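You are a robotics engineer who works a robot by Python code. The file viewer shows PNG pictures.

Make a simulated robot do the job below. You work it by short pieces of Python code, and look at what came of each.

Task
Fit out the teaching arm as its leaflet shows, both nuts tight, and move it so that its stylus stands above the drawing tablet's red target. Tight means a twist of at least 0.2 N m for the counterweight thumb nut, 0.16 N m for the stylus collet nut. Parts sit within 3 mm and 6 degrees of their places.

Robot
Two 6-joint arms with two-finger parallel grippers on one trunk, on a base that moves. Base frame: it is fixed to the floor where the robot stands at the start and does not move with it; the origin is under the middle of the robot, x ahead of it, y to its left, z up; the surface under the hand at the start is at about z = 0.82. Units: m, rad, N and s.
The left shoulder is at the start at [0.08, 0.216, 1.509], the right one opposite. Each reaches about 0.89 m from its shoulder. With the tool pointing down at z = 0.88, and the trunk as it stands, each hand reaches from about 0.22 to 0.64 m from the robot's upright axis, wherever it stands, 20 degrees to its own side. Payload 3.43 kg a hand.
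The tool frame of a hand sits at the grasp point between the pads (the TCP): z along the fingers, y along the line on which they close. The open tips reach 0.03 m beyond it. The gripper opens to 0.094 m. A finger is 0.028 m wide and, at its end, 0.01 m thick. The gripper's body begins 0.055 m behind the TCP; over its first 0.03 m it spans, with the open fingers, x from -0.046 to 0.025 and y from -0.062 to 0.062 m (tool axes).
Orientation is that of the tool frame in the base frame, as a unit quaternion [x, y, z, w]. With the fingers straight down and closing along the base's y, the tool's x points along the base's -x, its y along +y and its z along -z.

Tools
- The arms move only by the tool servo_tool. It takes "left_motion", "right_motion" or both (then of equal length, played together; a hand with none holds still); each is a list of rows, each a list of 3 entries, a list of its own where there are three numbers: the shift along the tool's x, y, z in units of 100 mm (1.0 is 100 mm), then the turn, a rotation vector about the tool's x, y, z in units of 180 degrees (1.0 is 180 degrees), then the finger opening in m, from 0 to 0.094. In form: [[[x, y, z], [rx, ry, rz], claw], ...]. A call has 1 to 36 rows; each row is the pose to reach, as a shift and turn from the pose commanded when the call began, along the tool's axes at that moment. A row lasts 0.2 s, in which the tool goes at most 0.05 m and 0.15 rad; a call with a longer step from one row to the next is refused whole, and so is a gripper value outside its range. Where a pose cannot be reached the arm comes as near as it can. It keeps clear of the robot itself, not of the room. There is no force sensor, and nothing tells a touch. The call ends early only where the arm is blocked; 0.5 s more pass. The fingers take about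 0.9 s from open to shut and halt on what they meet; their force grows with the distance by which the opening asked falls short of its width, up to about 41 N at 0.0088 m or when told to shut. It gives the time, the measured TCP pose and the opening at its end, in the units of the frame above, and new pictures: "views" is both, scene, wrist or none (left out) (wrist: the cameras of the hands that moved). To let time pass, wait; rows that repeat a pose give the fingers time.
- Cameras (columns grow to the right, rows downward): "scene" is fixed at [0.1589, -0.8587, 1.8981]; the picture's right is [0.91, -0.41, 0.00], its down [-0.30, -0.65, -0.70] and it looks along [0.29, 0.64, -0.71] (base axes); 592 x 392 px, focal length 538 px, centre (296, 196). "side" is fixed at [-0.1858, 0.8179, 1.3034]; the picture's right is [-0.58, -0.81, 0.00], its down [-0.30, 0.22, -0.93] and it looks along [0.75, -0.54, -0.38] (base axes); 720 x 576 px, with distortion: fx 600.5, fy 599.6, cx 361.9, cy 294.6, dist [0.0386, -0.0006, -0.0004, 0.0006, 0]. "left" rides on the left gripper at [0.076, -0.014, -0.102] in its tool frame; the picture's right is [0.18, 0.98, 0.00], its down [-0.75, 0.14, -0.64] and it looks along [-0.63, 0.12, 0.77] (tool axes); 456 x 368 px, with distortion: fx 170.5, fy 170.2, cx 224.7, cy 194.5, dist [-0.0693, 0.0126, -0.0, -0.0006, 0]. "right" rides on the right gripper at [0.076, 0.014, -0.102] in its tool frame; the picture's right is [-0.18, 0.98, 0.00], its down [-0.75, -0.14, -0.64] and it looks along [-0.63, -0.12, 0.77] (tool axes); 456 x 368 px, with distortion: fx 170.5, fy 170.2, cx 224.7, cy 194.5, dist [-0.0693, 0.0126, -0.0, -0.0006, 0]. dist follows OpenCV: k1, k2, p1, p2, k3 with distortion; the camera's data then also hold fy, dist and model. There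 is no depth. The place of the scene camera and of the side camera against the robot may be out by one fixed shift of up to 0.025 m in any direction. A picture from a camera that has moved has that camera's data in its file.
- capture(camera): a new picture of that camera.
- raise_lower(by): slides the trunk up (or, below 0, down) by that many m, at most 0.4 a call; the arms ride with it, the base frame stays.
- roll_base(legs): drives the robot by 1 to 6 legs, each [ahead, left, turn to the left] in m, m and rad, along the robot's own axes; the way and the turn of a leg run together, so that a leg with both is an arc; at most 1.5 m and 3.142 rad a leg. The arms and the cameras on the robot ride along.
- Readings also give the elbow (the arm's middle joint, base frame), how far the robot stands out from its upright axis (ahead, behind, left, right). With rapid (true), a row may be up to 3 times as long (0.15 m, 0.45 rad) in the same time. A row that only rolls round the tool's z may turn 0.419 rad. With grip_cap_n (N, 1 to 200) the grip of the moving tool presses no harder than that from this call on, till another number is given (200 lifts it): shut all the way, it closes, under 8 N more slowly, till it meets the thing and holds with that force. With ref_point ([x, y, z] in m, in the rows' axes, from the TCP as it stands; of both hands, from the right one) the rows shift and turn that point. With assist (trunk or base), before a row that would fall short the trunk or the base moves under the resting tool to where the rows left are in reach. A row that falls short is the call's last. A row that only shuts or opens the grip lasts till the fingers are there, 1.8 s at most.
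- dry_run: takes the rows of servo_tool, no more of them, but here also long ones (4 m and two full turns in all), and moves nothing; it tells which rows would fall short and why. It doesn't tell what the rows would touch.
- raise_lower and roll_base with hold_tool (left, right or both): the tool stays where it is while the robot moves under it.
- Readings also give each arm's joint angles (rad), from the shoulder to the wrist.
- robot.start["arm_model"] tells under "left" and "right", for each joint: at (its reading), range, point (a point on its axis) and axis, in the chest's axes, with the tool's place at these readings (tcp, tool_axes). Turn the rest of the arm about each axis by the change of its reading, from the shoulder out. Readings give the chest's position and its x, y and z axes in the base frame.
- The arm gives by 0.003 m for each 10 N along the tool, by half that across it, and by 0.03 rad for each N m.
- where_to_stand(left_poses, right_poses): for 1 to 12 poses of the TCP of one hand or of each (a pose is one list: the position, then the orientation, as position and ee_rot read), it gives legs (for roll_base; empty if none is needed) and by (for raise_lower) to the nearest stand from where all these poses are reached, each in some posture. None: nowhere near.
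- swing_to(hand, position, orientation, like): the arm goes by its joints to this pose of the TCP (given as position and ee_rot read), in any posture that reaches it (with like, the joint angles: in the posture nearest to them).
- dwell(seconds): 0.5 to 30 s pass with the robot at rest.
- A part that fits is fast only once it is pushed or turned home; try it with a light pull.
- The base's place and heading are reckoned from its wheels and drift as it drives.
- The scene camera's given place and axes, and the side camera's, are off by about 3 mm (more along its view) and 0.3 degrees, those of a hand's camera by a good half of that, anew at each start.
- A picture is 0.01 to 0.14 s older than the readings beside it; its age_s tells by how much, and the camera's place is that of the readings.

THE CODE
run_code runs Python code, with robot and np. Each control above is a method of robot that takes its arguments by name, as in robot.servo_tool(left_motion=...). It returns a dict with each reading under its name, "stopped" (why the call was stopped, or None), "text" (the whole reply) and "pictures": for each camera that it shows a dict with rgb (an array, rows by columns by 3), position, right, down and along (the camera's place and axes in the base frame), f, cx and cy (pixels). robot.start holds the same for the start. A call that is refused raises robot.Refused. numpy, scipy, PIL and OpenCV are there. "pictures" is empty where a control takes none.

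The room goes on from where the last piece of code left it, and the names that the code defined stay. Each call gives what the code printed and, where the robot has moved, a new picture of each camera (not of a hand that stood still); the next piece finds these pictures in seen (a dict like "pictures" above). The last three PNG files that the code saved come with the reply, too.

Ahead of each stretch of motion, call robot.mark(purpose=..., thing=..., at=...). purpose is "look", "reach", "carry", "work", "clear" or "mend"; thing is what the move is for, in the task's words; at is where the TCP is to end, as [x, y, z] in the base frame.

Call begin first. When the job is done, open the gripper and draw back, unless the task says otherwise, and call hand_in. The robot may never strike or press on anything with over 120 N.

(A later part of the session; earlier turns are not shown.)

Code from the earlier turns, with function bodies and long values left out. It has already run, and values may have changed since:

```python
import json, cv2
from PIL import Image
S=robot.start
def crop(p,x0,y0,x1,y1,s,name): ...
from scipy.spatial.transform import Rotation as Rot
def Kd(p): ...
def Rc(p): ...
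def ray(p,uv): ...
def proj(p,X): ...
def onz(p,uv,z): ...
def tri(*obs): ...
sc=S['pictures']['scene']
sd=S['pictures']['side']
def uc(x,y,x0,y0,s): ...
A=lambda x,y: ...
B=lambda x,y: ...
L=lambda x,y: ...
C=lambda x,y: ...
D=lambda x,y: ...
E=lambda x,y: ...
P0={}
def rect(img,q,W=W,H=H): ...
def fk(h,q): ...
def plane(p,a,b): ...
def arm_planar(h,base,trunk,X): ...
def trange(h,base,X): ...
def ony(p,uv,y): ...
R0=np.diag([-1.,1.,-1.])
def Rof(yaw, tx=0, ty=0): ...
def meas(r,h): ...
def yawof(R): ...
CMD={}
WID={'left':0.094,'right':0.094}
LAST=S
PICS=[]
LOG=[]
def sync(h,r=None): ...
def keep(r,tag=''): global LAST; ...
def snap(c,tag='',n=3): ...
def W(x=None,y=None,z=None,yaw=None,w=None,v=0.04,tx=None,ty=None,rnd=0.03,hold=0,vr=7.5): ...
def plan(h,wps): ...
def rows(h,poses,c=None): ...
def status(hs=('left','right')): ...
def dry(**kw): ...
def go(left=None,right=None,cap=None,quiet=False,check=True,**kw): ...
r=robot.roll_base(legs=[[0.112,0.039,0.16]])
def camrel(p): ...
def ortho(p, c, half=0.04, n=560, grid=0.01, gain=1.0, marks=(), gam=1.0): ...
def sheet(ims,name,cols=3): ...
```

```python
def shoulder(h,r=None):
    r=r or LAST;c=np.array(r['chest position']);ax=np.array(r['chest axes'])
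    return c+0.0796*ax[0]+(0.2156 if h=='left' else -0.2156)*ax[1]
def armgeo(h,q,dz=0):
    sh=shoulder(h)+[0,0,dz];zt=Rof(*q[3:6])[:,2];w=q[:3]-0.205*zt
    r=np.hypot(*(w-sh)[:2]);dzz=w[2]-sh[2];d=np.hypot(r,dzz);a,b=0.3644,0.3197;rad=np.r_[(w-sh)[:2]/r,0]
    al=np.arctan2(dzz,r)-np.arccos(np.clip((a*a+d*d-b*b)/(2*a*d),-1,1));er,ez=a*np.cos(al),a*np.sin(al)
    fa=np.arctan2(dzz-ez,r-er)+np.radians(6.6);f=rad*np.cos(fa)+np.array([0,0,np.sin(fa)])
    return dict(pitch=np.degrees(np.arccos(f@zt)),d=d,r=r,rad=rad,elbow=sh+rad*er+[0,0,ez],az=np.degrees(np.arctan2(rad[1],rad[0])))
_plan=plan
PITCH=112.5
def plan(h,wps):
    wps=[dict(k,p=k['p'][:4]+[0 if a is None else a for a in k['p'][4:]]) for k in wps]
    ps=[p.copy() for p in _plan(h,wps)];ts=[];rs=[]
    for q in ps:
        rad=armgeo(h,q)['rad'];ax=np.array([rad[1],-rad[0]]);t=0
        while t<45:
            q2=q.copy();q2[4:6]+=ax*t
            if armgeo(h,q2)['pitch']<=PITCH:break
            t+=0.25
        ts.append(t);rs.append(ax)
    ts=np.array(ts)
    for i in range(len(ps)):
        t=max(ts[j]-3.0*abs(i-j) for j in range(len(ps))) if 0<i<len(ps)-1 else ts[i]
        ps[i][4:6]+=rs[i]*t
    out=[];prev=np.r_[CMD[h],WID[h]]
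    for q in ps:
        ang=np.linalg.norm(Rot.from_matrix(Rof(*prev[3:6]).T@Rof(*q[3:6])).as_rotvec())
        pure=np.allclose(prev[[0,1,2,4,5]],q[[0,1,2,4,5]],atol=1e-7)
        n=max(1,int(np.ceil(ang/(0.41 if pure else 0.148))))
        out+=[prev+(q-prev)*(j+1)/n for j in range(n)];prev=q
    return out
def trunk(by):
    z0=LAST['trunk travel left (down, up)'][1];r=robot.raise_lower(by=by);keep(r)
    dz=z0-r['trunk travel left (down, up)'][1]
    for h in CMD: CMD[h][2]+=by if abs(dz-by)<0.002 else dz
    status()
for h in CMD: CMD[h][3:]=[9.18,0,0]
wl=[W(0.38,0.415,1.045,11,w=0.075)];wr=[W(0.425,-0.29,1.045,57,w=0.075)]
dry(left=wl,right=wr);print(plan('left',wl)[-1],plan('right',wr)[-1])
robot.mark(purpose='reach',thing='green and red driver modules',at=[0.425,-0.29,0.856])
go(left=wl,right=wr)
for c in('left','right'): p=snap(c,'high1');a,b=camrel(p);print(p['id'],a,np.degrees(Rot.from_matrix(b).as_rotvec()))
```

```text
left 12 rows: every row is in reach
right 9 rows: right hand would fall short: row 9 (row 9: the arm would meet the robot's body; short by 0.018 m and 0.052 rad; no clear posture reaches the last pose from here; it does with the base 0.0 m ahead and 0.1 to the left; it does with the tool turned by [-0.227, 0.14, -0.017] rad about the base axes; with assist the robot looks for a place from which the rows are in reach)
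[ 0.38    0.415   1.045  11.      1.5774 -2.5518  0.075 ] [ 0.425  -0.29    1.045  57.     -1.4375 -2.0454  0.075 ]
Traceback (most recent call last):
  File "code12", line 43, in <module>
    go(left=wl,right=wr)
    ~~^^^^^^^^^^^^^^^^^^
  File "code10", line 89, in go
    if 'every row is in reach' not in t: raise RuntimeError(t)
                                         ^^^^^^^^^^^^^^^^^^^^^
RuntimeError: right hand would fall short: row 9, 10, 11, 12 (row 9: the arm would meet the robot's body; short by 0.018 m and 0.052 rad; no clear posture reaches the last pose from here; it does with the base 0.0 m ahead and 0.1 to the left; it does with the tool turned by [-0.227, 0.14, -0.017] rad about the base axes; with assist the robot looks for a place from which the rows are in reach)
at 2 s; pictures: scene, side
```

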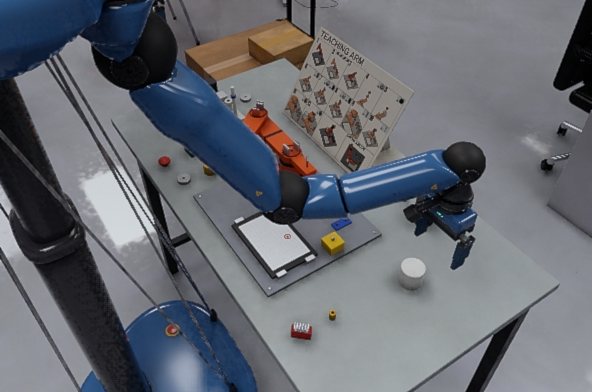

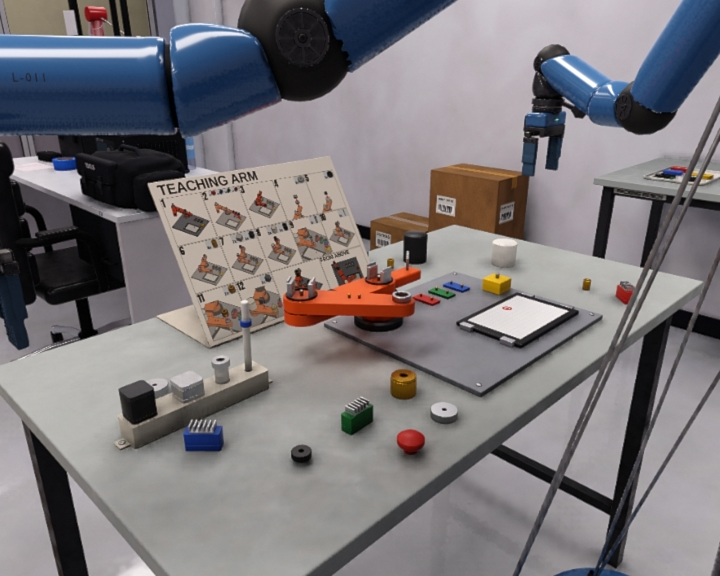

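```python
def probe(h,x,y,z,yaw,tx=0,ty=0,via=None):
    q=[np.array([x,y,z,yaw,tx,ty,0.07])]
    if via is not None:q=[np.r_[via,yaw,tx,ty,0.07]]+q
    t=robot.dry_run(**{h+'_motion':rows(h,q)})['text']
    return 'ok' if 'every row' in t else t[18:400]
for z in (0.85,0.9,0.95,1.0):
    print('red',z,probe('right',0.425,-0.29,z,57),armgeo('right',np.array([0.425,-0.29,z,57,0,0]))['elbow'])
for k,(x,y) in dict(green=(.38,.415),estop=(.296,.39),w1=(.328,.30),thumb=(.362,.515),cnut=(.41,.31)).items():
    for z in (0.85,0.92,1.0):
        print(k,z,probe('left',x,y,z,11),armgeo('left',np.array([x,y,z,11,0,0]))['elbow'])
```

```text
red 0.85 all short: row 1 (row 1: the arm would meet the robot's body; short by 0.015 m and 0.035 rad; no clear posture reaches the last pose from here; it does with the base 0.071 m ahead and 0.071 to the left; it does with the tool turned by [-0.227, 0.14, 0.0] rad about the base axes; with assist the robot looks for a place from which the rows are in reach) [ 0.1749 -0.1142  1.1486]
red 0.9 all short: row 1 (row 1: the arm would meet the robot's body; short by 0.026 m and 0.07 rad; no clear posture reaches the last pose from here; it does with the base 0.0 m ahead and 0.1 to the left; it does with the tool turned by [-0.227, 0.14, 0.0] rad about the base axes; with assist the robot looks for a place from which the rows are in reach) [ 0.1661 -0.1081  1.1506]
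red 0.95 all short: row 1 (row 1: the arm would meet the robot's body; short by 0.026 m and 0.07 rad; no clear posture reaches the last pose from here; it does with the base 0.0 m ahead and 0.1 to the left; it does with the tool turned by [-0.227, 0.14, 0.0] rad about the base axes; with assist the robot looks for a place from which the rows are in reach) [ 0.1635 -0.1062  1.1513]
red 1.0 all short: row 1 (row 1: the arm would meet the robot's body; short by 0.02 m and 0.052 rad; no clear posture reaches the last pose from here; it does with the base 0.0 m ahead and 0.1 to the left; it does with the tool turned by [-0.227, 0.14, 0.0] rad about the base axes; with assist the robot looks for a place from which the rows are in reach) [ 0.1673 -0.1089  1.1503]
green 0.85 ok [0.1193 0.2538 1.1458]
green 0.92 ok [0.1087 0.2473 1.1475]
green 1.0 ok [0.1126 0.2497 1.1468]
estop 0.85 ll short: row 1 (row 1: the arm would meet the robot's body; short by 0.101 m and 0.0 rad; no clear posture reaches the last pose from here; it does with the base 0.071 m ahead and 0.071 to the left; it does with the tool turned by [-0.052, 0.262, 0.0] rad about the base axes; with assist the robot looks for a place from which the rows are in reach) [0.0624 0.2007 1.1637]
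estop 0.92 ll short: row 1 (row 1: the arm would meet the robot's body; short by 0.102 m and 0.0 rad; no clear posture reaches the last pose from here; it does with the base 0.0 m ahead and 0.1 to the left; it does with the tool turned by [-0.052, 0.262, 0.0] rad about the base axes; with assist the robot looks for a place from which the rows are in reach) [0.0501 0.1907 1.1697]
estop 1.0 ll short: row 1 (row 1: the arm would meet the robot's body; short by 0.089 m and 0.0 rad; no clear posture reaches the last pose from here; it does with the base 0.0 m ahead and 0.1 to the left; it does with the tool turned by [0.14, 0.209, 0.0] rad about the base axes; with assist the robot looks for a place from which the rows are in reach) [0.0491 0.1899 1.1702]
w1 0.85 ok [0.0309 0.2594 1.1658]
w1 0.92 ok [0.0147 0.2572 1.1723]
w1 1.0 ok [0.0128 0.257  1.1731]
thumb 0.85 ok [0.1611 0.2825 1.1433]
thumb 0.92 ok [0.1533 0.2735 1.1433]
thumb 1.0 ok [0.1569 0.2776 1.1433]
cnut 0.85 ok [0.1064 0.27   1.1467]
cnut 0.92 ok [0.0939 0.2683 1.1487]
cnut 1.0 ok [0.0981 0.2689 1.1479]
at 2 s; pictures: scene, side
```

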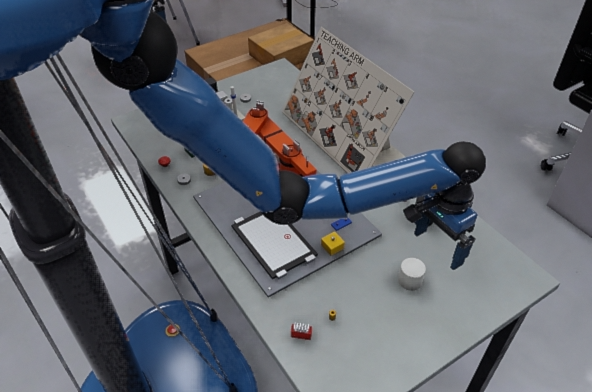

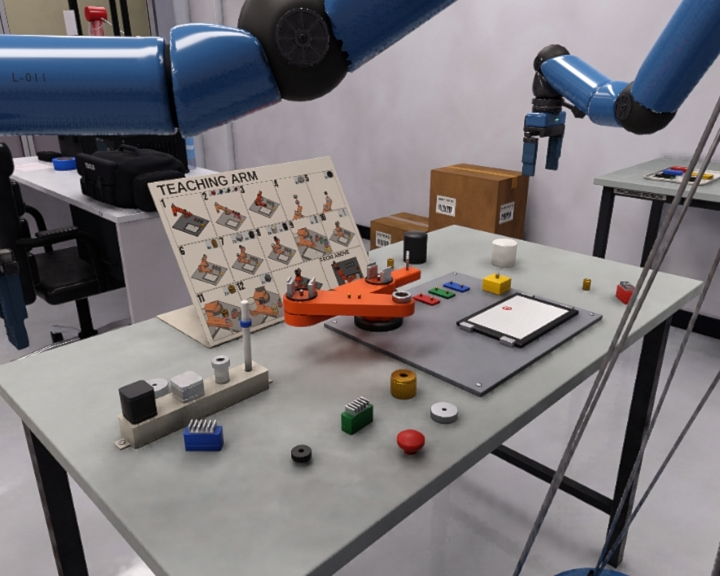

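```python
wl=[W(0.38,0.415,1.045,11,w=0.075)];wr=[W(0.48,-0.31,1.06,57,w=0.075)]
robot.mark(purpose='reach',thing='green driver module',at=[0.38,0.415,0.856])
go(left=wl,right=wr)
for c in('left','right'): p=snap(c,'high1');a,b=camrel(p);print(p['id'],a,np.degrees(Rot.from_matrix(b).as_rotvec()))
sheet([ortho(PICS[-2],(0.38,0.415,0.846),0.045),ortho(PICS[-1],(0.425,-0.29,0.846),0.045)],'a.png')
```

```text
left at [0.3764 0.4155 1.0461] yaw,tilt [10.91  1.74 -2.6 ] err mm/deg [-3.6   0.5   1.1  -0.09  0.17 -0.04] w 0.0747 q [0.398, -0.236, 0.0, 2.255, -0.005, -1.965, -0.37]
right at [ 0.4761 -0.3113  1.0615] yaw,tilt [57.08 -3.36 -5.35] err mm/deg [-3.9  -1.3   1.5   0.08 -0.03 -0.06] w 0.075 q [0.724, -0.152, 0.0, 2.224, 0.0, -1.96, -1.559]
t 5.2 trunk [-0.84, 0.0] chest [0.1093, 0.0493, 1.5087] stopped None
9 [ 0.0733 -0.0139 -0.1038] [-33.3014 -27.4141  76.0557]
10 [ 0.076   0.0151 -0.1004] [-28.9367 -34.914   96.2139]
at 5 s; pictures: scene, right, left, side, a.png
```

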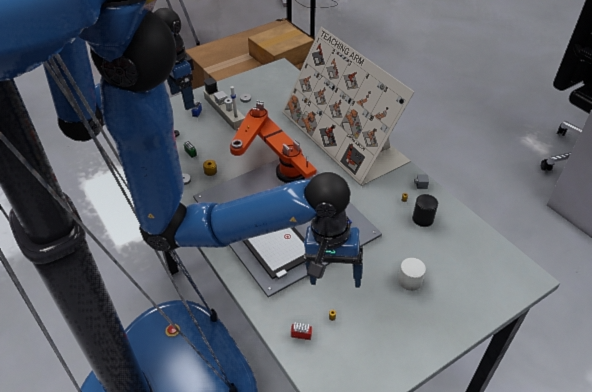

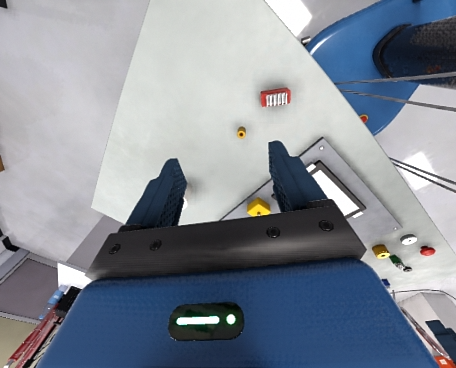

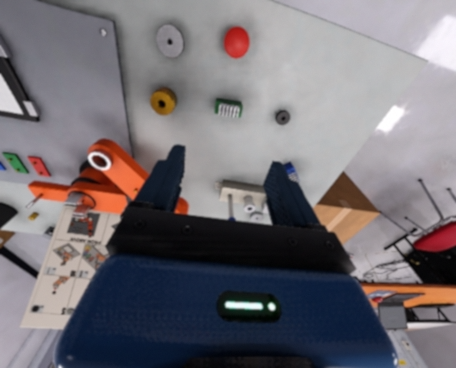

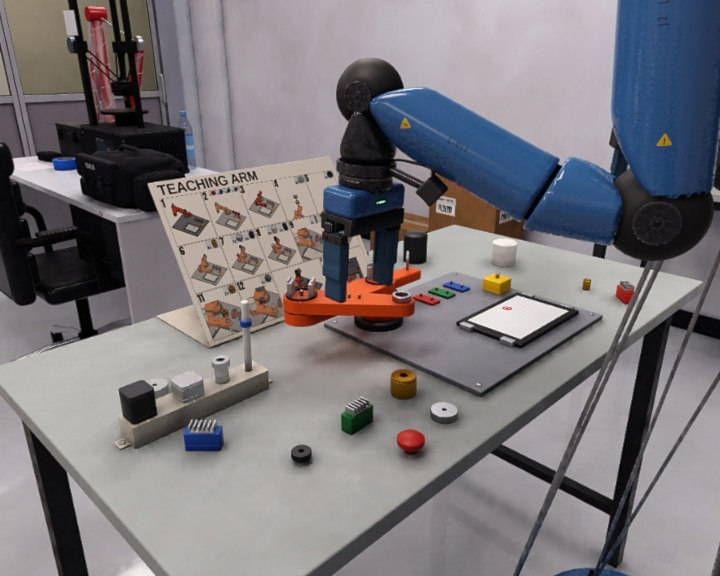

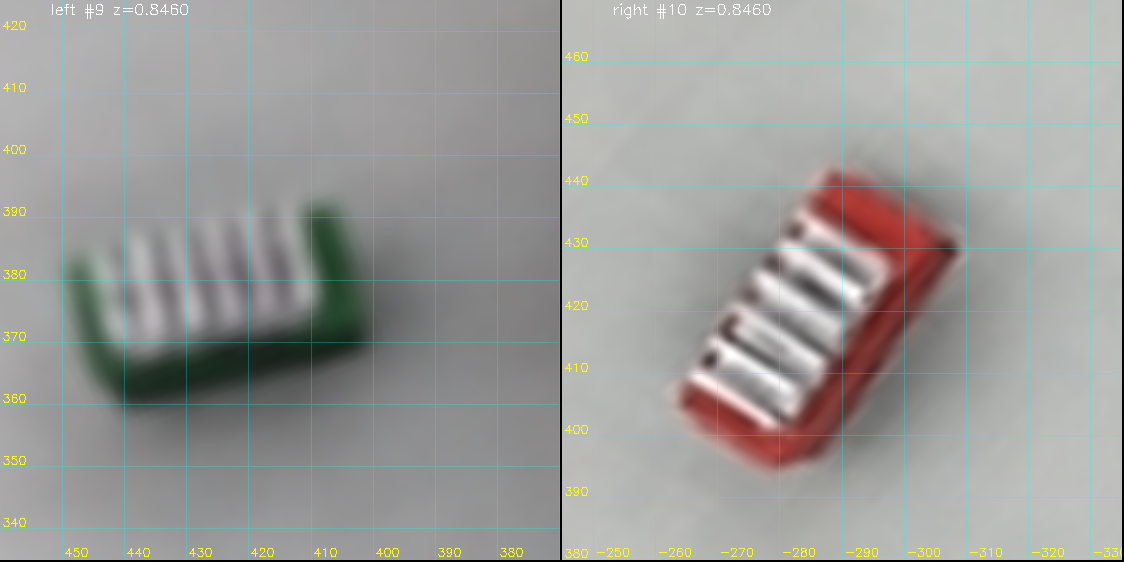

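```python
for c in('left','right'):
    for i in range(3):
        p=robot.capture(camera=c)['pictures'][c];print(c,p['position'],p['along'],p['age_s'])
    print('seen',seen[c]['position'],'snap',[q['position'] for q in PICS if q['cam']==c][-1])
def fkw(r,h):
    t,R,_=fk(h,r[h+'_joint angles']);ax=np.array(r['chest axes']).T
    return np.array(r['chest position'])+ax@t,ax@R
for h in CMD: print(h,fkw(LAST,h)[0],meas(LAST,h)[0],fkw(S,h)[0],meas(S,h)[0])
print(LAST['text'])
```

```text
left [0.3024 0.3849 1.1458] [ 0.6296  0.2598 -0.7322] 0.024
left [0.3024 0.3849 1.1458] [ 0.6296  0.2598 -0.7322] 0.024
left [0.3024 0.3849 1.1458] [ 0.6296  0.2598 -0.7322] 0.024
seen [0.3024 0.3849 1.1458] snap [0.3024 0.3849 1.1458]
right [ 0.4128 -0.3611  1.1595] [ 0.5137  0.4198 -0.7483] 0.039
right [ 0.4128 -0.3611  1.1595] [ 0.5137  0.4198 -0.7483] 0.039
right [ 0.4128 -0.3611  1.1595] [ 0.5137  0.4198 -0.7483] 0.039
seen [ 0.4128 -0.3611  1.1595] snap [ 0.4128 -0.3611  1.1595]
left [0.3775 0.4156 1.0474] [0.3764 0.4155 1.0461] [0.4262 0.7299 1.0632] [0.4248 0.7308 1.0641]
right [ 0.4764 -0.3119  1.0614] [ 0.4761 -0.3113  1.0615] [ 0.5266 -0.4707  1.064 ] [ 0.5263 -0.4711  1.0639]
time_s: 5.2
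left_position: [0.3764, 0.4155, 1.0461]
left_ee_rot: [-0.095, 0.995, 0.013, 0.024]
left_width: 0.0747
left_joint angles: [0.398, -0.236, 0.0, 2.255, -0.005, -1.965, -0.37]
left_elbow: [0.1111, 0.249, 1.1467]
right_position: [0.4761, -0.3113, 1.0615]
right_ee_rot: [-0.477, 0.877, -0.048, 0.027]
right_width: 0.075
right_joint angles: [0.724, -0.152, 0.0, 2.224, 0.0, -1.96, -1.559]
right_elbow: [0.2085, -0.1424, 1.146]
left joints allow a turn about the tool's z of: [2.618, -3.316]
right joints allow a turn about the tool's z of: [4.538, -1.396]
trunk travel left (down, up): [-0.84, 0.0]
robot x, y, heading: [0.1093, 0.0478, 0.161]
stands out: [0.368, 0.385, 0.372, 0.477]
chest position: [0.1093, 0.0493, 1.5087]
chest axes: [[0.9873, 0.1591, -0.0003], [-0.1591, 0.9873, -0.0001], [0.0003, 0.0001, 1.0]]
at 5 s; pictures: none, as the robot has not moved
```

```python
def zoom(p,u,v,half=20,s=10,marks=(),gam=1.0,gain=1.0):
    x0,y0=int(round(u))-half,int(round(v))-half
    M=np.array([[s,0,-(x0-0.5)*s-0.5],[0,s,-(y0-0.5)*s-0.5]],float)
    im=cv2.warpAffine(np.ascontiguousarray(p['rgb']),M,(2*half*s,2*half*s),flags=cv2.INTER_CUBIC)
    im=np.clip(255*(im/255.*gain)**gam,0,255).astype(np.uint8)
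    st=5 if half<=25 else 10 if half<=70 else 20
    for g in range(x0,x0+2*half):
        if g%st==0:q=int((g-x0+.5)*s);cv2.line(im,(q,0),(q,8),(255,255,0),1);cv2.putText(im,str(g),(q-10,20),0,0.35,(255,255,0),1)
    for g in range(y0,y0+2*half):
        if g%st==0:q=int((g-y0+.5)*s);cv2.line(im,(0,q),(8,q),(255,255,0),1);cv2.putText(im,str(g),(10,q+4),0,0.35,(255,255,0),1)
    for m in marks:
        m=np.atleast_2d(m);q=np.round((m@M[:,:2].T+M[:,2])*16).astype(np.int32)
        if len(q)==1: cv2.drawMarker(im,tuple(int(a) for a in q[0]//16),(255,0,255),cv2.MARKER_CROSS,9,1)
        else: cv2.polylines(im,[q],False,(0,255,255),1,cv2.LINE_AA,4)
    cv2.putText(im,'%s #%s'%(p.get('cam'),p.get('id')),(30,im.shape[0]-6),0,0.5,(255,255,255),1)
    return im
ims=[]
for k in('screwNL','w1','cnut','estop'):
    for i in(9,10):
        u=proj(PICS[i],P0[k]+[-0.004,0.008,0])[0];ims.append(zoom(PICS[i],*u,half=18,marks=[u]))
sheet(ims,'a.png',4)
```

```text
at 5 s; pictures: a.png
```

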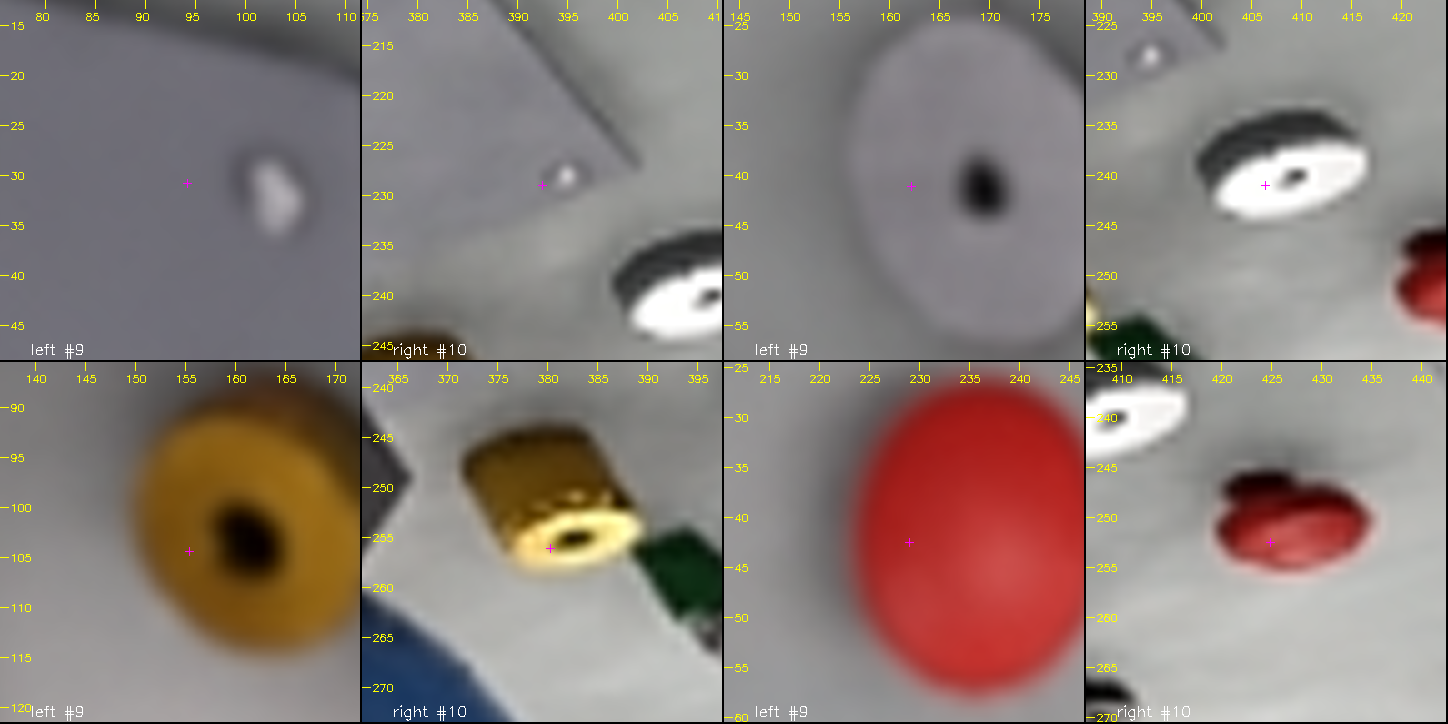

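```python
hs=[]
for k,a,b in[('screwNL',(103,32.5),(395,228)),('w1',(169.3,41.1),(409,240)),('cnut',(161,103.5),(382.7,255))]:
    X,e=tri((PICS[9],a),(PICS[10],b));print(k,X,e,X-P0[k]);hs.append(X[2]-P0[k][2])
assert max(hs)<0.008
CMD['left'][:3]+=[-0.0026,0.0005,0.0012];CMD['right'][:3]+=[-0.003,-0.0013,0.001]
trunk(-0.15)
for c in('left','right'): p=snap(c,'low1');a,b=camrel(p);print(p['id'],a,np.degrees(Rot.from_matrix(b).as_rotvec()))
sheet([ortho(PICS[-2],(0.38,0.42,0.846),0.04),ortho(PICS[-1],(0.42,-0.285,0.846),0.04)],'a.png')
```

```text
screwNL [0.3444 0.2248 0.8282] [2.9, 2.9] [-0.0084  0.0163 -0.0053]
w1 [0.3229 0.3142 0.8286] [2.4, 2.4] [-0.0095  0.0158 -0.0046]
cnut [0.4051 0.3206 0.8486] [2.3, 2.3] [-0.0094  0.015  -0.0041]
left at [0.3783 0.4145 0.8958] yaw,tilt [10.91  1.74 -2.6 ] err mm/deg [ 0.9  -1.   -0.4  -0.09  0.17 -0.04] w 0.0747 q [0.398, -0.236, 0.0, 2.25, -0.003, -1.96, -0.37]
right at [ 0.4767 -0.3123  0.9112] yaw,tilt [57.08 -3.36 -5.35] err mm/deg [-0.3  -1.    0.2   0.08 -0.03 -0.06] w 0.075 q [0.724, -0.154, 0.0, 2.218, 0.0, -1.955, -1.559]
t 7.6 trunk [-0.69, 0.15] chest [0.1091, 0.049, 1.3617] stopped None
11 [ 0.0756 -0.0135 -0.1058] [-33.2862 -27.422   75.9936]
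12 [ 0.0758  0.0134 -0.1027] [-28.9269 -34.873   96.2021]
at 8 s; pictures: scene, right, left, side, a.png
```

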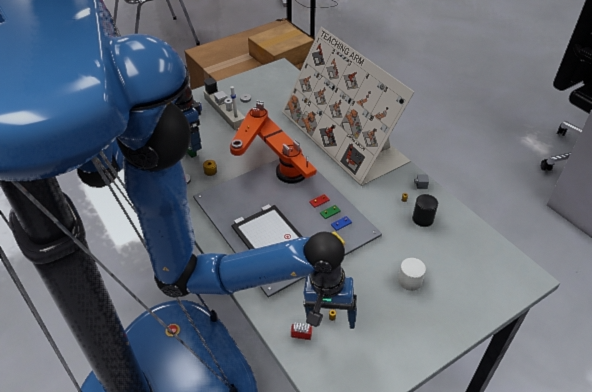

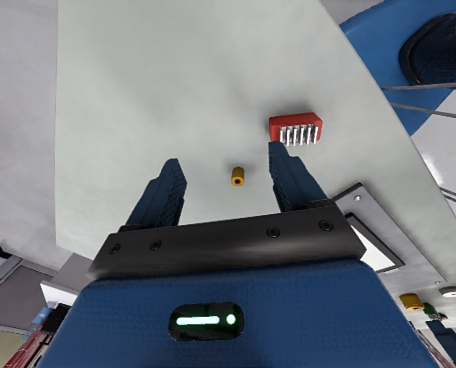

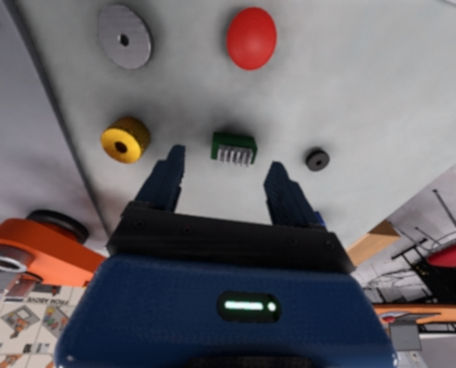

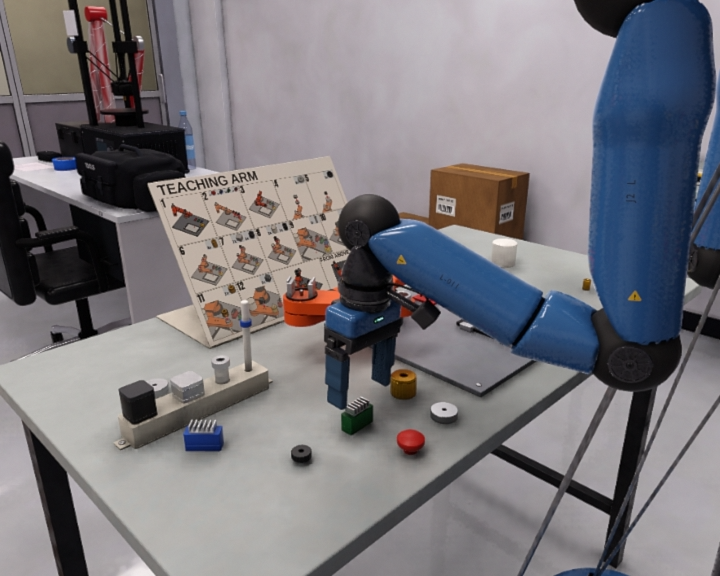

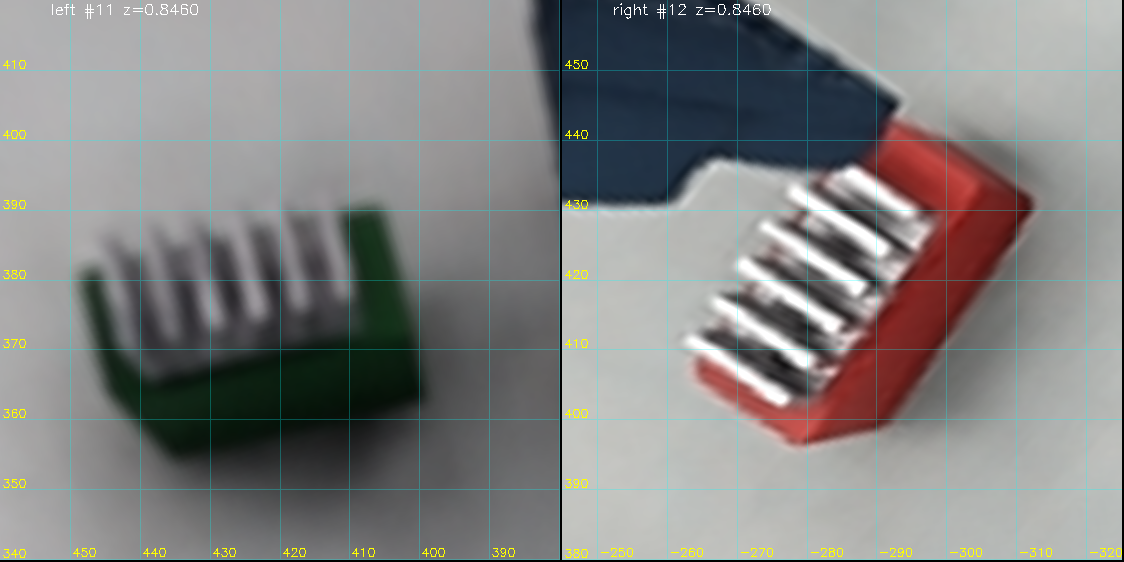

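```python
src=r'''
from scipy.ndimage import map_coordinates
import scipy.sparse as sp, scipy.sparse.linalg as spl
def var(n,v,s): V[n]=float(v);PRI[n]=(float(v),float(s))
def val(e,V):
    if isinstance(e,str): return eval(CE.setdefault(e,compile(e,'','eval')),MF,V) if e not in V else V[e]
    return e
CE={};MF={'cos':np.cos,'sin':np.sin,'pi':np.pi}
def deps(e): return [n for n in compile(e,'','eval').co_names if n in V] if isinstance(e,str) else []
def obj(name,kind,edges='all',t0=0,t1=10**6,occ=True,fit=True,hand=None,skip=(),**f):
    g={}
    for k,e in f.items():
        if isinstance(e,tuple): var(name+'_'+k,*e);e=name+'_'+k
        g[k]=e
    OBJ[name]=dict(name=name,kind=kind,f=g,edges=edges,t0=t0,t1=t1,occ=occ,fit=fit,hand=hand,skip=set(skip),deps=sorted({d for e in g.values() for d in deps(e)}))
    for k in [k for k in OBS if k[1]==name]: del OBS[k]
def par(o,V_=None):
    o=OBJ[o] if isinstance(o,str) else o
    return {k:val(e,V if V_ is None else V_) for k,e in o['f'].items()}
def rv(v):
    t=np.linalg.norm(v)
    K=np.array([[0,-v[2],v[1]],[v[2],0,-v[0]],[-v[1],v[0],0]])
    return np.eye(3)+K if t<1e-9 else np.eye(3)+np.sin(t)/t*K+(1-np.cos(t))/t/t*K@K
def six(n,V): return np.array([V[n+a] for a in'xyz']),np.array([V[n+a] for a in'abc'])
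def var6(n,s,sr):
    for a in'xyz':var(n+a,0,s)
    for a in'abc':var(n+a,0,sr)
def n6(n): return [n+a for a in'xyzabc']
def standT(s,V=None):
    V=globals()['V'] if V is None else V
    t,r=six('S%d'%s,V);R=rv(r);c=np.array([0.5,0.1,0.85]);return R,c+t-R@c
def addpic(p,free=True):
    i=p['id'];c=p['cam'];p.setdefault('stand',STAND);p.setdefault('ep',EP.get(c))
    if c in NOM:
        if 'S%dx'%p['stand'] not in V:
            var6('S%d'%p['stand'],0.02,0.02)
            for a in 'zab':PRI['S%d%s'%(p['stand'],a)]=(0,0.0002)
        tn,Rn=NOM[c];R1=Rc(p)@Rn.T;t2,R2=p['tcp']
        R=R1@rv(Rot.from_matrix(R1.T@R2).as_rotvec()*0.3);t=0.5*(np.array(p['position'])-R@tn)+0.5*t2
        p['base']=(t,R);p['free']=free;var6('p%d'%i,0.0007,0.0012)
        if 'E%s%dx'%(c,p['ep']) not in V:
            for a in 'xyz':var('E%s%d%s'%(c,p['ep'],a),0,0.003)
        p['deps']=n6('p%d'%i)+n6('H'+c)+n6('S%d'%p['stand'])
    else: p['deps']=n6('H'+c)
    p['g']=cv2.GaussianBlur(p['rgb'].astype(np.float32),(0,0),0.5)
    USE[i]=p;return p
def toolw(p,V_=None):
    V_=V if V_ is None else V_
    t,R=p['base'];dt,dr=six('p%d'%p['id'],V_);Rs,ts=standT(p['stand'],V_)
    return Rs@(t+dt)+ts,Rs@rv(dr)@R
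def camw(p,V_=None):
    V_=V if V_ is None else V_
    c=p['cam'];ht,hr=six('H'+c,V_)
    if c in NOM:
        t,R=toolw(p,V_);tn,Rn=NOM[c];return t+R@(tn+ht),R@rv(hr)@Rn
    return np.array(p['position'])+ht,rv(hr)@Rc(p)
def cal(p):
    if p['cam'] in NOM and p['id'] not in USE: addpic(p)
    t,R=camw(p);q=dict(p);q.update(position=t,right=R[:,0],down=R[:,1],along=R[:,2]);return q
def prj(p,t,R,X):
    d=p.get('dist',np.zeros(5));Xc=(X-t)@R
    x=Xc[:,0]/Xc[:,2]; y=Xc[:,1]/Xc[:,2]; r2=x*x+y*y;f=1+d[0]*r2+d[1]*r2*r2
    return np.stack([p['f']*(x*f+2*d[2]*x*y+d[3]*(r2+2*x*x))+p['cx'],p.get('fy',p['f'])*(y*f+d[2]*(r2+2*y*y)+2*d[3]*x*y)+p['cy']],1)
FL=np.diag([-1.,1,-1])
def frame(o,q,p,V_=None):
    a=q.get('a',0.);R=rv([q.get('tx',0.),q.get('ty',0.),0])@np.array([[np.cos(a),-np.sin(a),0],[np.sin(a),np.cos(a),0],[0,0,1]]);t=np.array([q['x'],q['y'],q['z0']])
    if o['hand']:
        tt,Rt=toolw(p,V_);Rt=Rt@FL;return tt+Rt@t,Rt@R
    return t,R
def dims(o,q): return np.array([q['r'],q['r'],q['h']]) if o['kind']=='cyl' else np.array([q['lx']/2,q['ly']/2,q['h']])
def samples(o,q,p):
    t,R=frame(o,q,p);D=dims(o,q);c=R.T@(camw(p)[0]-t);U=[];T=[];Id=[];e=o['edges'];step=1.5*np.linalg.norm(c)/p['f']
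    def seg(a,b,i):
        a=np.array(a,float);b=np.array(b,float);L=np.linalg.norm((b-a)*D);n=int(min(40,L/step))
        m=min(0.3,1.0*step/max(L,1e-6))
        for s in np.linspace(m,1-m,n) if n>1 else []:U.append(a+(b-a)*s);T.append(b-a);Id.append(i)
    has=lambda k:e=='all' or k in e
    if o['kind']=='cyl':
        n=int(np.clip(2*np.pi*D[0]/step,12,64));ph=np.arctan2(c[1],c[0]);hw=np.arccos(min(1,D[0]/max(1e-6,np.hypot(*c[:2]))))
        for a in np.arange(n)*2*np.pi/n:
            if has('t'):U.append([np.cos(a),np.sin(a),1]);T.append([-np.sin(a),np.cos(a),0]);Id.append(0)
            if has('b') and D[2]>0 and np.cos(a-ph)>np.cos(hw)+0.1:U.append([np.cos(a),np.sin(a),0]);T.append([-np.sin(a),np.cos(a),0]);Id.append(1)
        if has('s') and D[2]>0 and hw>0.3:
            for j,a in enumerate((ph-hw,ph+hw)):seg([np.cos(a),np.sin(a),0],[np.cos(a),np.sin(a),1],2+j)
    else:
        cs=[(1,-1),(1,1),(-1,1),(-1,-1)];vis=[c[0]>D[0],c[1]>D[1],c[0]<-D[0],c[1]<-D[1]]
        for k in range(4):
            a,b=cs[k],cs[(k+1)%4]
            if has('t'):seg([*a,1],[*b,1],k)
            if has('b') and D[2]>0 and vis[k]:seg([*a,0],[*b,0],4+k)
            if has('s') and D[2]>0 and (vis[k]!=vis[k-1]):seg([*a,0],[*a,1],8+k)
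    return np.array(U).reshape(-1,3),np.array(T).reshape(-1,3),np.array(Id)
def hit(c,X,lo,hi,r=None):
    d=X-c
    with np.errstate(all='ignore'):
        a=(lo-c)/d;b=(hi-c)/d;t0=np.minimum(a,b).max(1);t1=np.maximum(a,b).min(1)
        if r is not None:
            A=(d[:,:2]**2).sum(1);B=d[:,:2]@c[:2];C=c[:2]@c[:2]-r*r;s=np.sqrt(B*B-A*C)
            t0=np.maximum(t0,(-B-s)/A);t1=np.minimum(t1,(-B+s)/A)
        return (t0<t1)&(t0<1-0.0025/np.linalg.norm(d,axis=1))&(t1>0)
def live(o,p): return o['t0']<=p['id']<o['t1'] and (not o['hand'] or o['hand']==p['cam'])
def visible(p,X,me):
    t,R=camw(p);Xc=(X-t)@R;ok=(Xc[:,2]>0.02)&((Xc[:,:2]**2).sum(1)<5.5*Xc[:,2]**2)
    uv=prj(p,t,R,X);H,Wd=p['rgb'].shape[:2];ok&=(uv[:,0]>4)&(uv[:,1]>4)&(uv[:,0]<Wd-5)&(uv[:,1]<H-5)
    if not ok.any(): return ok
    if p['cam'] in NOM:
        tt,Rt=toolw(p);c=Rt.T@(t-tt);Y=(X-tt)@Rt;w=p['w']/2;m=-0.001 if OBJ[me]['hand'] else 0.002
        bx=[([-0.05,-0.066,-0.2],[0.029,0.066,-0.052])]
        for lo,hi in(([-0.017,w-m,-0.06],[0.017,w+0.026,0.0]),([-0.017,w-m,0],[0.017,w+0.017,0.033])):
            bx+=[(lo,hi),([lo[0],-hi[1],lo[2]],[hi[0],-lo[1],hi[2]])]
        for lo,hi in bx: ok&=~hit(c,Y,np.array(lo),np.array(hi))
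    for o in OBJ.values():
        if o['name']==me or not o['occ'] or not live(o,p):continue
        q=par(o)
        if q['h']<=0:continue
        tt,Rt=frame(o,q,p);D=dims(o,q)+[0.0008,0.0008,0.0003]
        ok&=~hit(Rt.T@(t-tt),(X-tt)@Rt,np.array([-D[0],-D[1],0]),D,D[0] if o['kind']=='cyl' else None)
    return ok
def edgepts(p,o):
    q=par(o);U,T,Id=samples(o,q,p)
    if not len(U): return None
    t,R=frame(o,q,p);D=dims(o,q);X=t+(U*D)@R.T;ok=visible(p,X,o['name'])
    if ok.sum()<3: return None
    U,T,X,Id=U[ok],T[ok],X[ok],Id[ok];T=(T*(D+1e-9))@R.T;T/=np.linalg.norm(T,axis=1)[:,None]
    ct,cR=camw(p);uv=prj(p,ct,cR,X);tg=prj(p,ct,cR,X+T*1e-4)-uv;tg/=np.linalg.norm(tg,axis=1)[:,None]
    return U,uv,tg,Id
def detect(p,o,rad):
    key=(p['id'],o['name']);OBS.pop(key,None)
    if not(o['fit'] and live(o,p)) or p['id'] in o['skip']:return
    q=par(o);dist=np.linalg.norm(frame(o,q,p)[0]-camw(p)[0])
    if 2*dims(o,q).max()*p['f']/dist<MINPX:return
    e=edgepts(p,o)
    if e is None:return
    U,uv,tg,Id=e;n=np.stack([-tg[:,1],tg[:,0]],1);s=np.arange(-rad-1,rad+1.01,0.25);pr=0
    for k in(-0.6,0,0.6):
        P=(uv+k*tg)[:,None]+s[None,:,None]*n[:,None];P=P.astype(np.float32)
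        pr=pr+cv2.remap(p['g'],P[...,0],P[...,1],cv2.INTER_CUBIC,borderMode=cv2.BORDER_REPLICATE)/3
    g=np.linalg.norm(pr[:,4:]-pr[:,:-4],axis=2);s=s[2:-2]
    pk=np.zeros_like(g);pk[:,1:-1]=g[:,1:-1]*((g[:,1:-1]>=g[:,2:])&(g[:,1:-1]>g[:,:-2]))
    j=(pk**0.7*np.exp(-s**2/(2*(0.7*rad)**2))).argmax(1).clip(1,len(s)-2);i=np.arange(len(j))
    a,b,c=g[i,j-1],g[i,j],g[i,j+1];off=s[j]+0.25*np.clip(0.5*(a-c)/np.minimum(a-2*b+c,-1e-6),-1,1)
    ok=(pk[i,j]>GMIN)&(abs(off)<=rad)
    if ok.sum()>=3: OBS[key]=(U[ok],(uv+off[:,None]*n)[ok],n[ok],np.clip(b[ok]/30,0.3,1)/np.sqrt(max(1,ok.sum()/20)))
MINPX=7;GMIN=7
def resid(key,V_,cam=None):
    p=USE[key[0]];o=OBJ[key[1]];U,uv,n,w=OBS[key];q=par(o,V_);t,R=frame(o,q,p,V_)
    ct,cR=camw(p,V_) if cam is None else cam
    return ((prj(p,ct,cR,t+(U*dims(o,q))@R.T)-uv)*n).sum(1)
def solve(pics=None,objs=None,rads=(3,2,1.5),free=None,it=2,verbose=True):
    pics=list(USE) if pics is None else pics;objs=[k for k in OBJ] if objs is None else objs
    for rad in rads:
        for i in pics:
            if rad:
                for k in objs:detect(USE[i],OBJ[k],rad)
        names=[n for n in V if PRI[n][1]>0] if free is None else [n for n in V if PRI[n][1]>0 and free(n)]
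        ix={n:j for j,n in enumerate(names)}
        keys=[k for k in OBS if k[0] in USE and k[1] in OBJ and live(OBJ[k[1]],USE[k[0]]) and any(d in ix for d in USE[k[0]]['deps']+OBJ[k[1]]['deps'])]
        for _ in range(it):
            N=len(names);Hs=np.zeros((N,N));g=np.zeros(N);cc={}
            for key in keys:
                p=USE[key[0]];o=OBJ[key[1]]
                if key[0] not in cc:
                    cc[key[0]]={None:camw(p)}
                    for d in p['deps']:
                        if d in ix:v=V[d];V[d]=v+1e-6;cc[key[0]][d]=camw(p);V[d]=v
                C=cc[key[0]];r=resid(key,V,C[None]);ds=[d for d in p['deps']+o['deps'] if d in ix];J=np.zeros((len(r),len(ds)))
                for j,d in enumerate(ds):
                    v=V[d];V[d]=v+1e-6;J[:,j]=(resid(key,V,C.get(d,C[None]))-r)/1e-6;V[d]=v
                sc_=max(0.45,0.35*rad);w=OBS[key][3]**2/(1+(r/sc_)**2)/0.45**2;jj=[ix[d] for d in ds]
                Hs[np.ix_(jj,jj)]+=J.T@(J*w[:,None]);g[jj]+=J.T@(w*r)
            for n,j in ix.items():m,s=PRI[n];Hs[j,j]+=1/s**2;g[j]+=(V[n]-m)/s**2
            for p in USE.values():
                if p['cam'] in NOM and p['free']:
                    for k,a in enumerate('xyz'):
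                        n1='p%d%s'%(p['id'],a);n2='E%s%d%s'%(p['cam'],p['ep'],a);r=p['base'][0][k]+V[n1]-p['cmd'][k]-V[n2];w=1/0.0006**2
                        for n,sg in((n1,1),(n2,-1)):
                            if n in ix:
                                g[ix[n]]+=w*r*sg
                                for m,sg2 in((n1,1),(n2,-1)):
                                    if m in ix:Hs[ix[n],ix[m]]+=w*sg*sg2
            dx=-np.linalg.solve(Hs,g)
            for n,j in ix.items():V[n]+=dx[j]
    SD.update(zip(names,np.sqrt(np.diag(np.linalg.inv(Hs)))))
    if verbose:
        rs=np.concatenate([resid(k,V) for k in keys]);print('fit: %d blocks, median |r| %.2f px'%(len(keys),np.median(abs(rs))))
def show(*ns):
    for n in ns:
        if n in OBJ:
            q=par(n);print(n,' '.join('%s=%.1f'%(k,np.degrees(v) if k in('a','tx','ty') else v*1000)+('(%.1f)'%(SD.get(OBJ[n]['f'][k],9)*(57.3 if k in('a','tx','ty') else 1000)) if OBJ[n]['f'][k] in V else '') for k,v in q.items()),'views',[k[0] for k in OBS if k[1]==n][-8:])
        elif n in V:print(n,'%.2f(%.2f)'%(V[n]*1000,SD.get(n,9)*1000))
        else:t,r=six(n,V);print(n,(t*1000).round(2),np.degrees(r).round(2),'sd',np.array([SD.get(n+a,0)*1000 for a in'xyz']).round(1))
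def view(p,at,half=25,s=None,size=500,lines=True,gam=0.8,gain=1.0):
    p=PICS[p] if isinstance(p,int) else p
    if isinstance(at,str):o=OBJ[at];q=par(o);t,R=frame(o,q,p);at=t+R[:,2]*q['h']/2
    u=prj(p,*camw(p),np.array([at],float))[0] if len(at)==3 else at
    s=s or max(1,size//(2*half));im=zoom(p,u[0],u[1],half,s,gam=gam,gain=gain);x0,y0=int(round(u[0]))-half,int(round(u[1]))-half
    if lines:
        for o in OBJ.values():
            if not live(o,p):continue
            e=edgepts(p,o)
            if e is None:continue
            for a,tg in zip(e[1],e[2]):
                b=[tuple(int(x) for x in np.round(((a+k*tg*0.3-[x0-.5,y0-.5])*s-.5)*16)) for k in(-1,1)]
                cv2.line(im,b[0],b[1],(0,255,255) if o['fit'] else (255,0,255),1,cv2.LINE_AA,4)
    return im
'''
open('fitlib.py','w').write(src)
V={};PRI={};OBJ={};OBS={};USE={};SD={};STAND=1;EP={'left':1,'right':1}
exec(src)
NOM={}
for h,sg in(('left',-1),('right',1)):
    rs=Rot.from_matrix([camrel(p)[1] for p in PICS if p['cam']==h]).mean().as_matrix()
    NOM[h]=(np.array([0.0757,0.014*sg,-0.1025]),rs);var6('H'+h,0.002,0.004)
var6('S1',0,0);var6('Hside',0.02,0.008);var6('Hscene',0.02,0.008)
for i in(2,3):PICS[i]['stand']=0;PICS[i]['ep']=0
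for i in(2,3,7,8,9,10,11,12):addpic(PICS[i],free=i>=9)
for i in (0,1): addpic(PICS[i])
for c in('side','scene'):
    V['H%sx'%c]=-0.009;V['H%sy'%c]=0.016;V['H%sz'%c]=-0.004
sheet([ortho(cal(PICS[i]),(0.56,0.03,0.827),0.25,900,grid=0.05) for i in(4,6)],'a.png')
sheet([ortho(cal(PICS[i]),(0.5,0.45,0.83),0.25,900,grid=0.05) for i in(9,2)],'b.png')
```

```text
at 8 s; pictures: a.png, b.png
```

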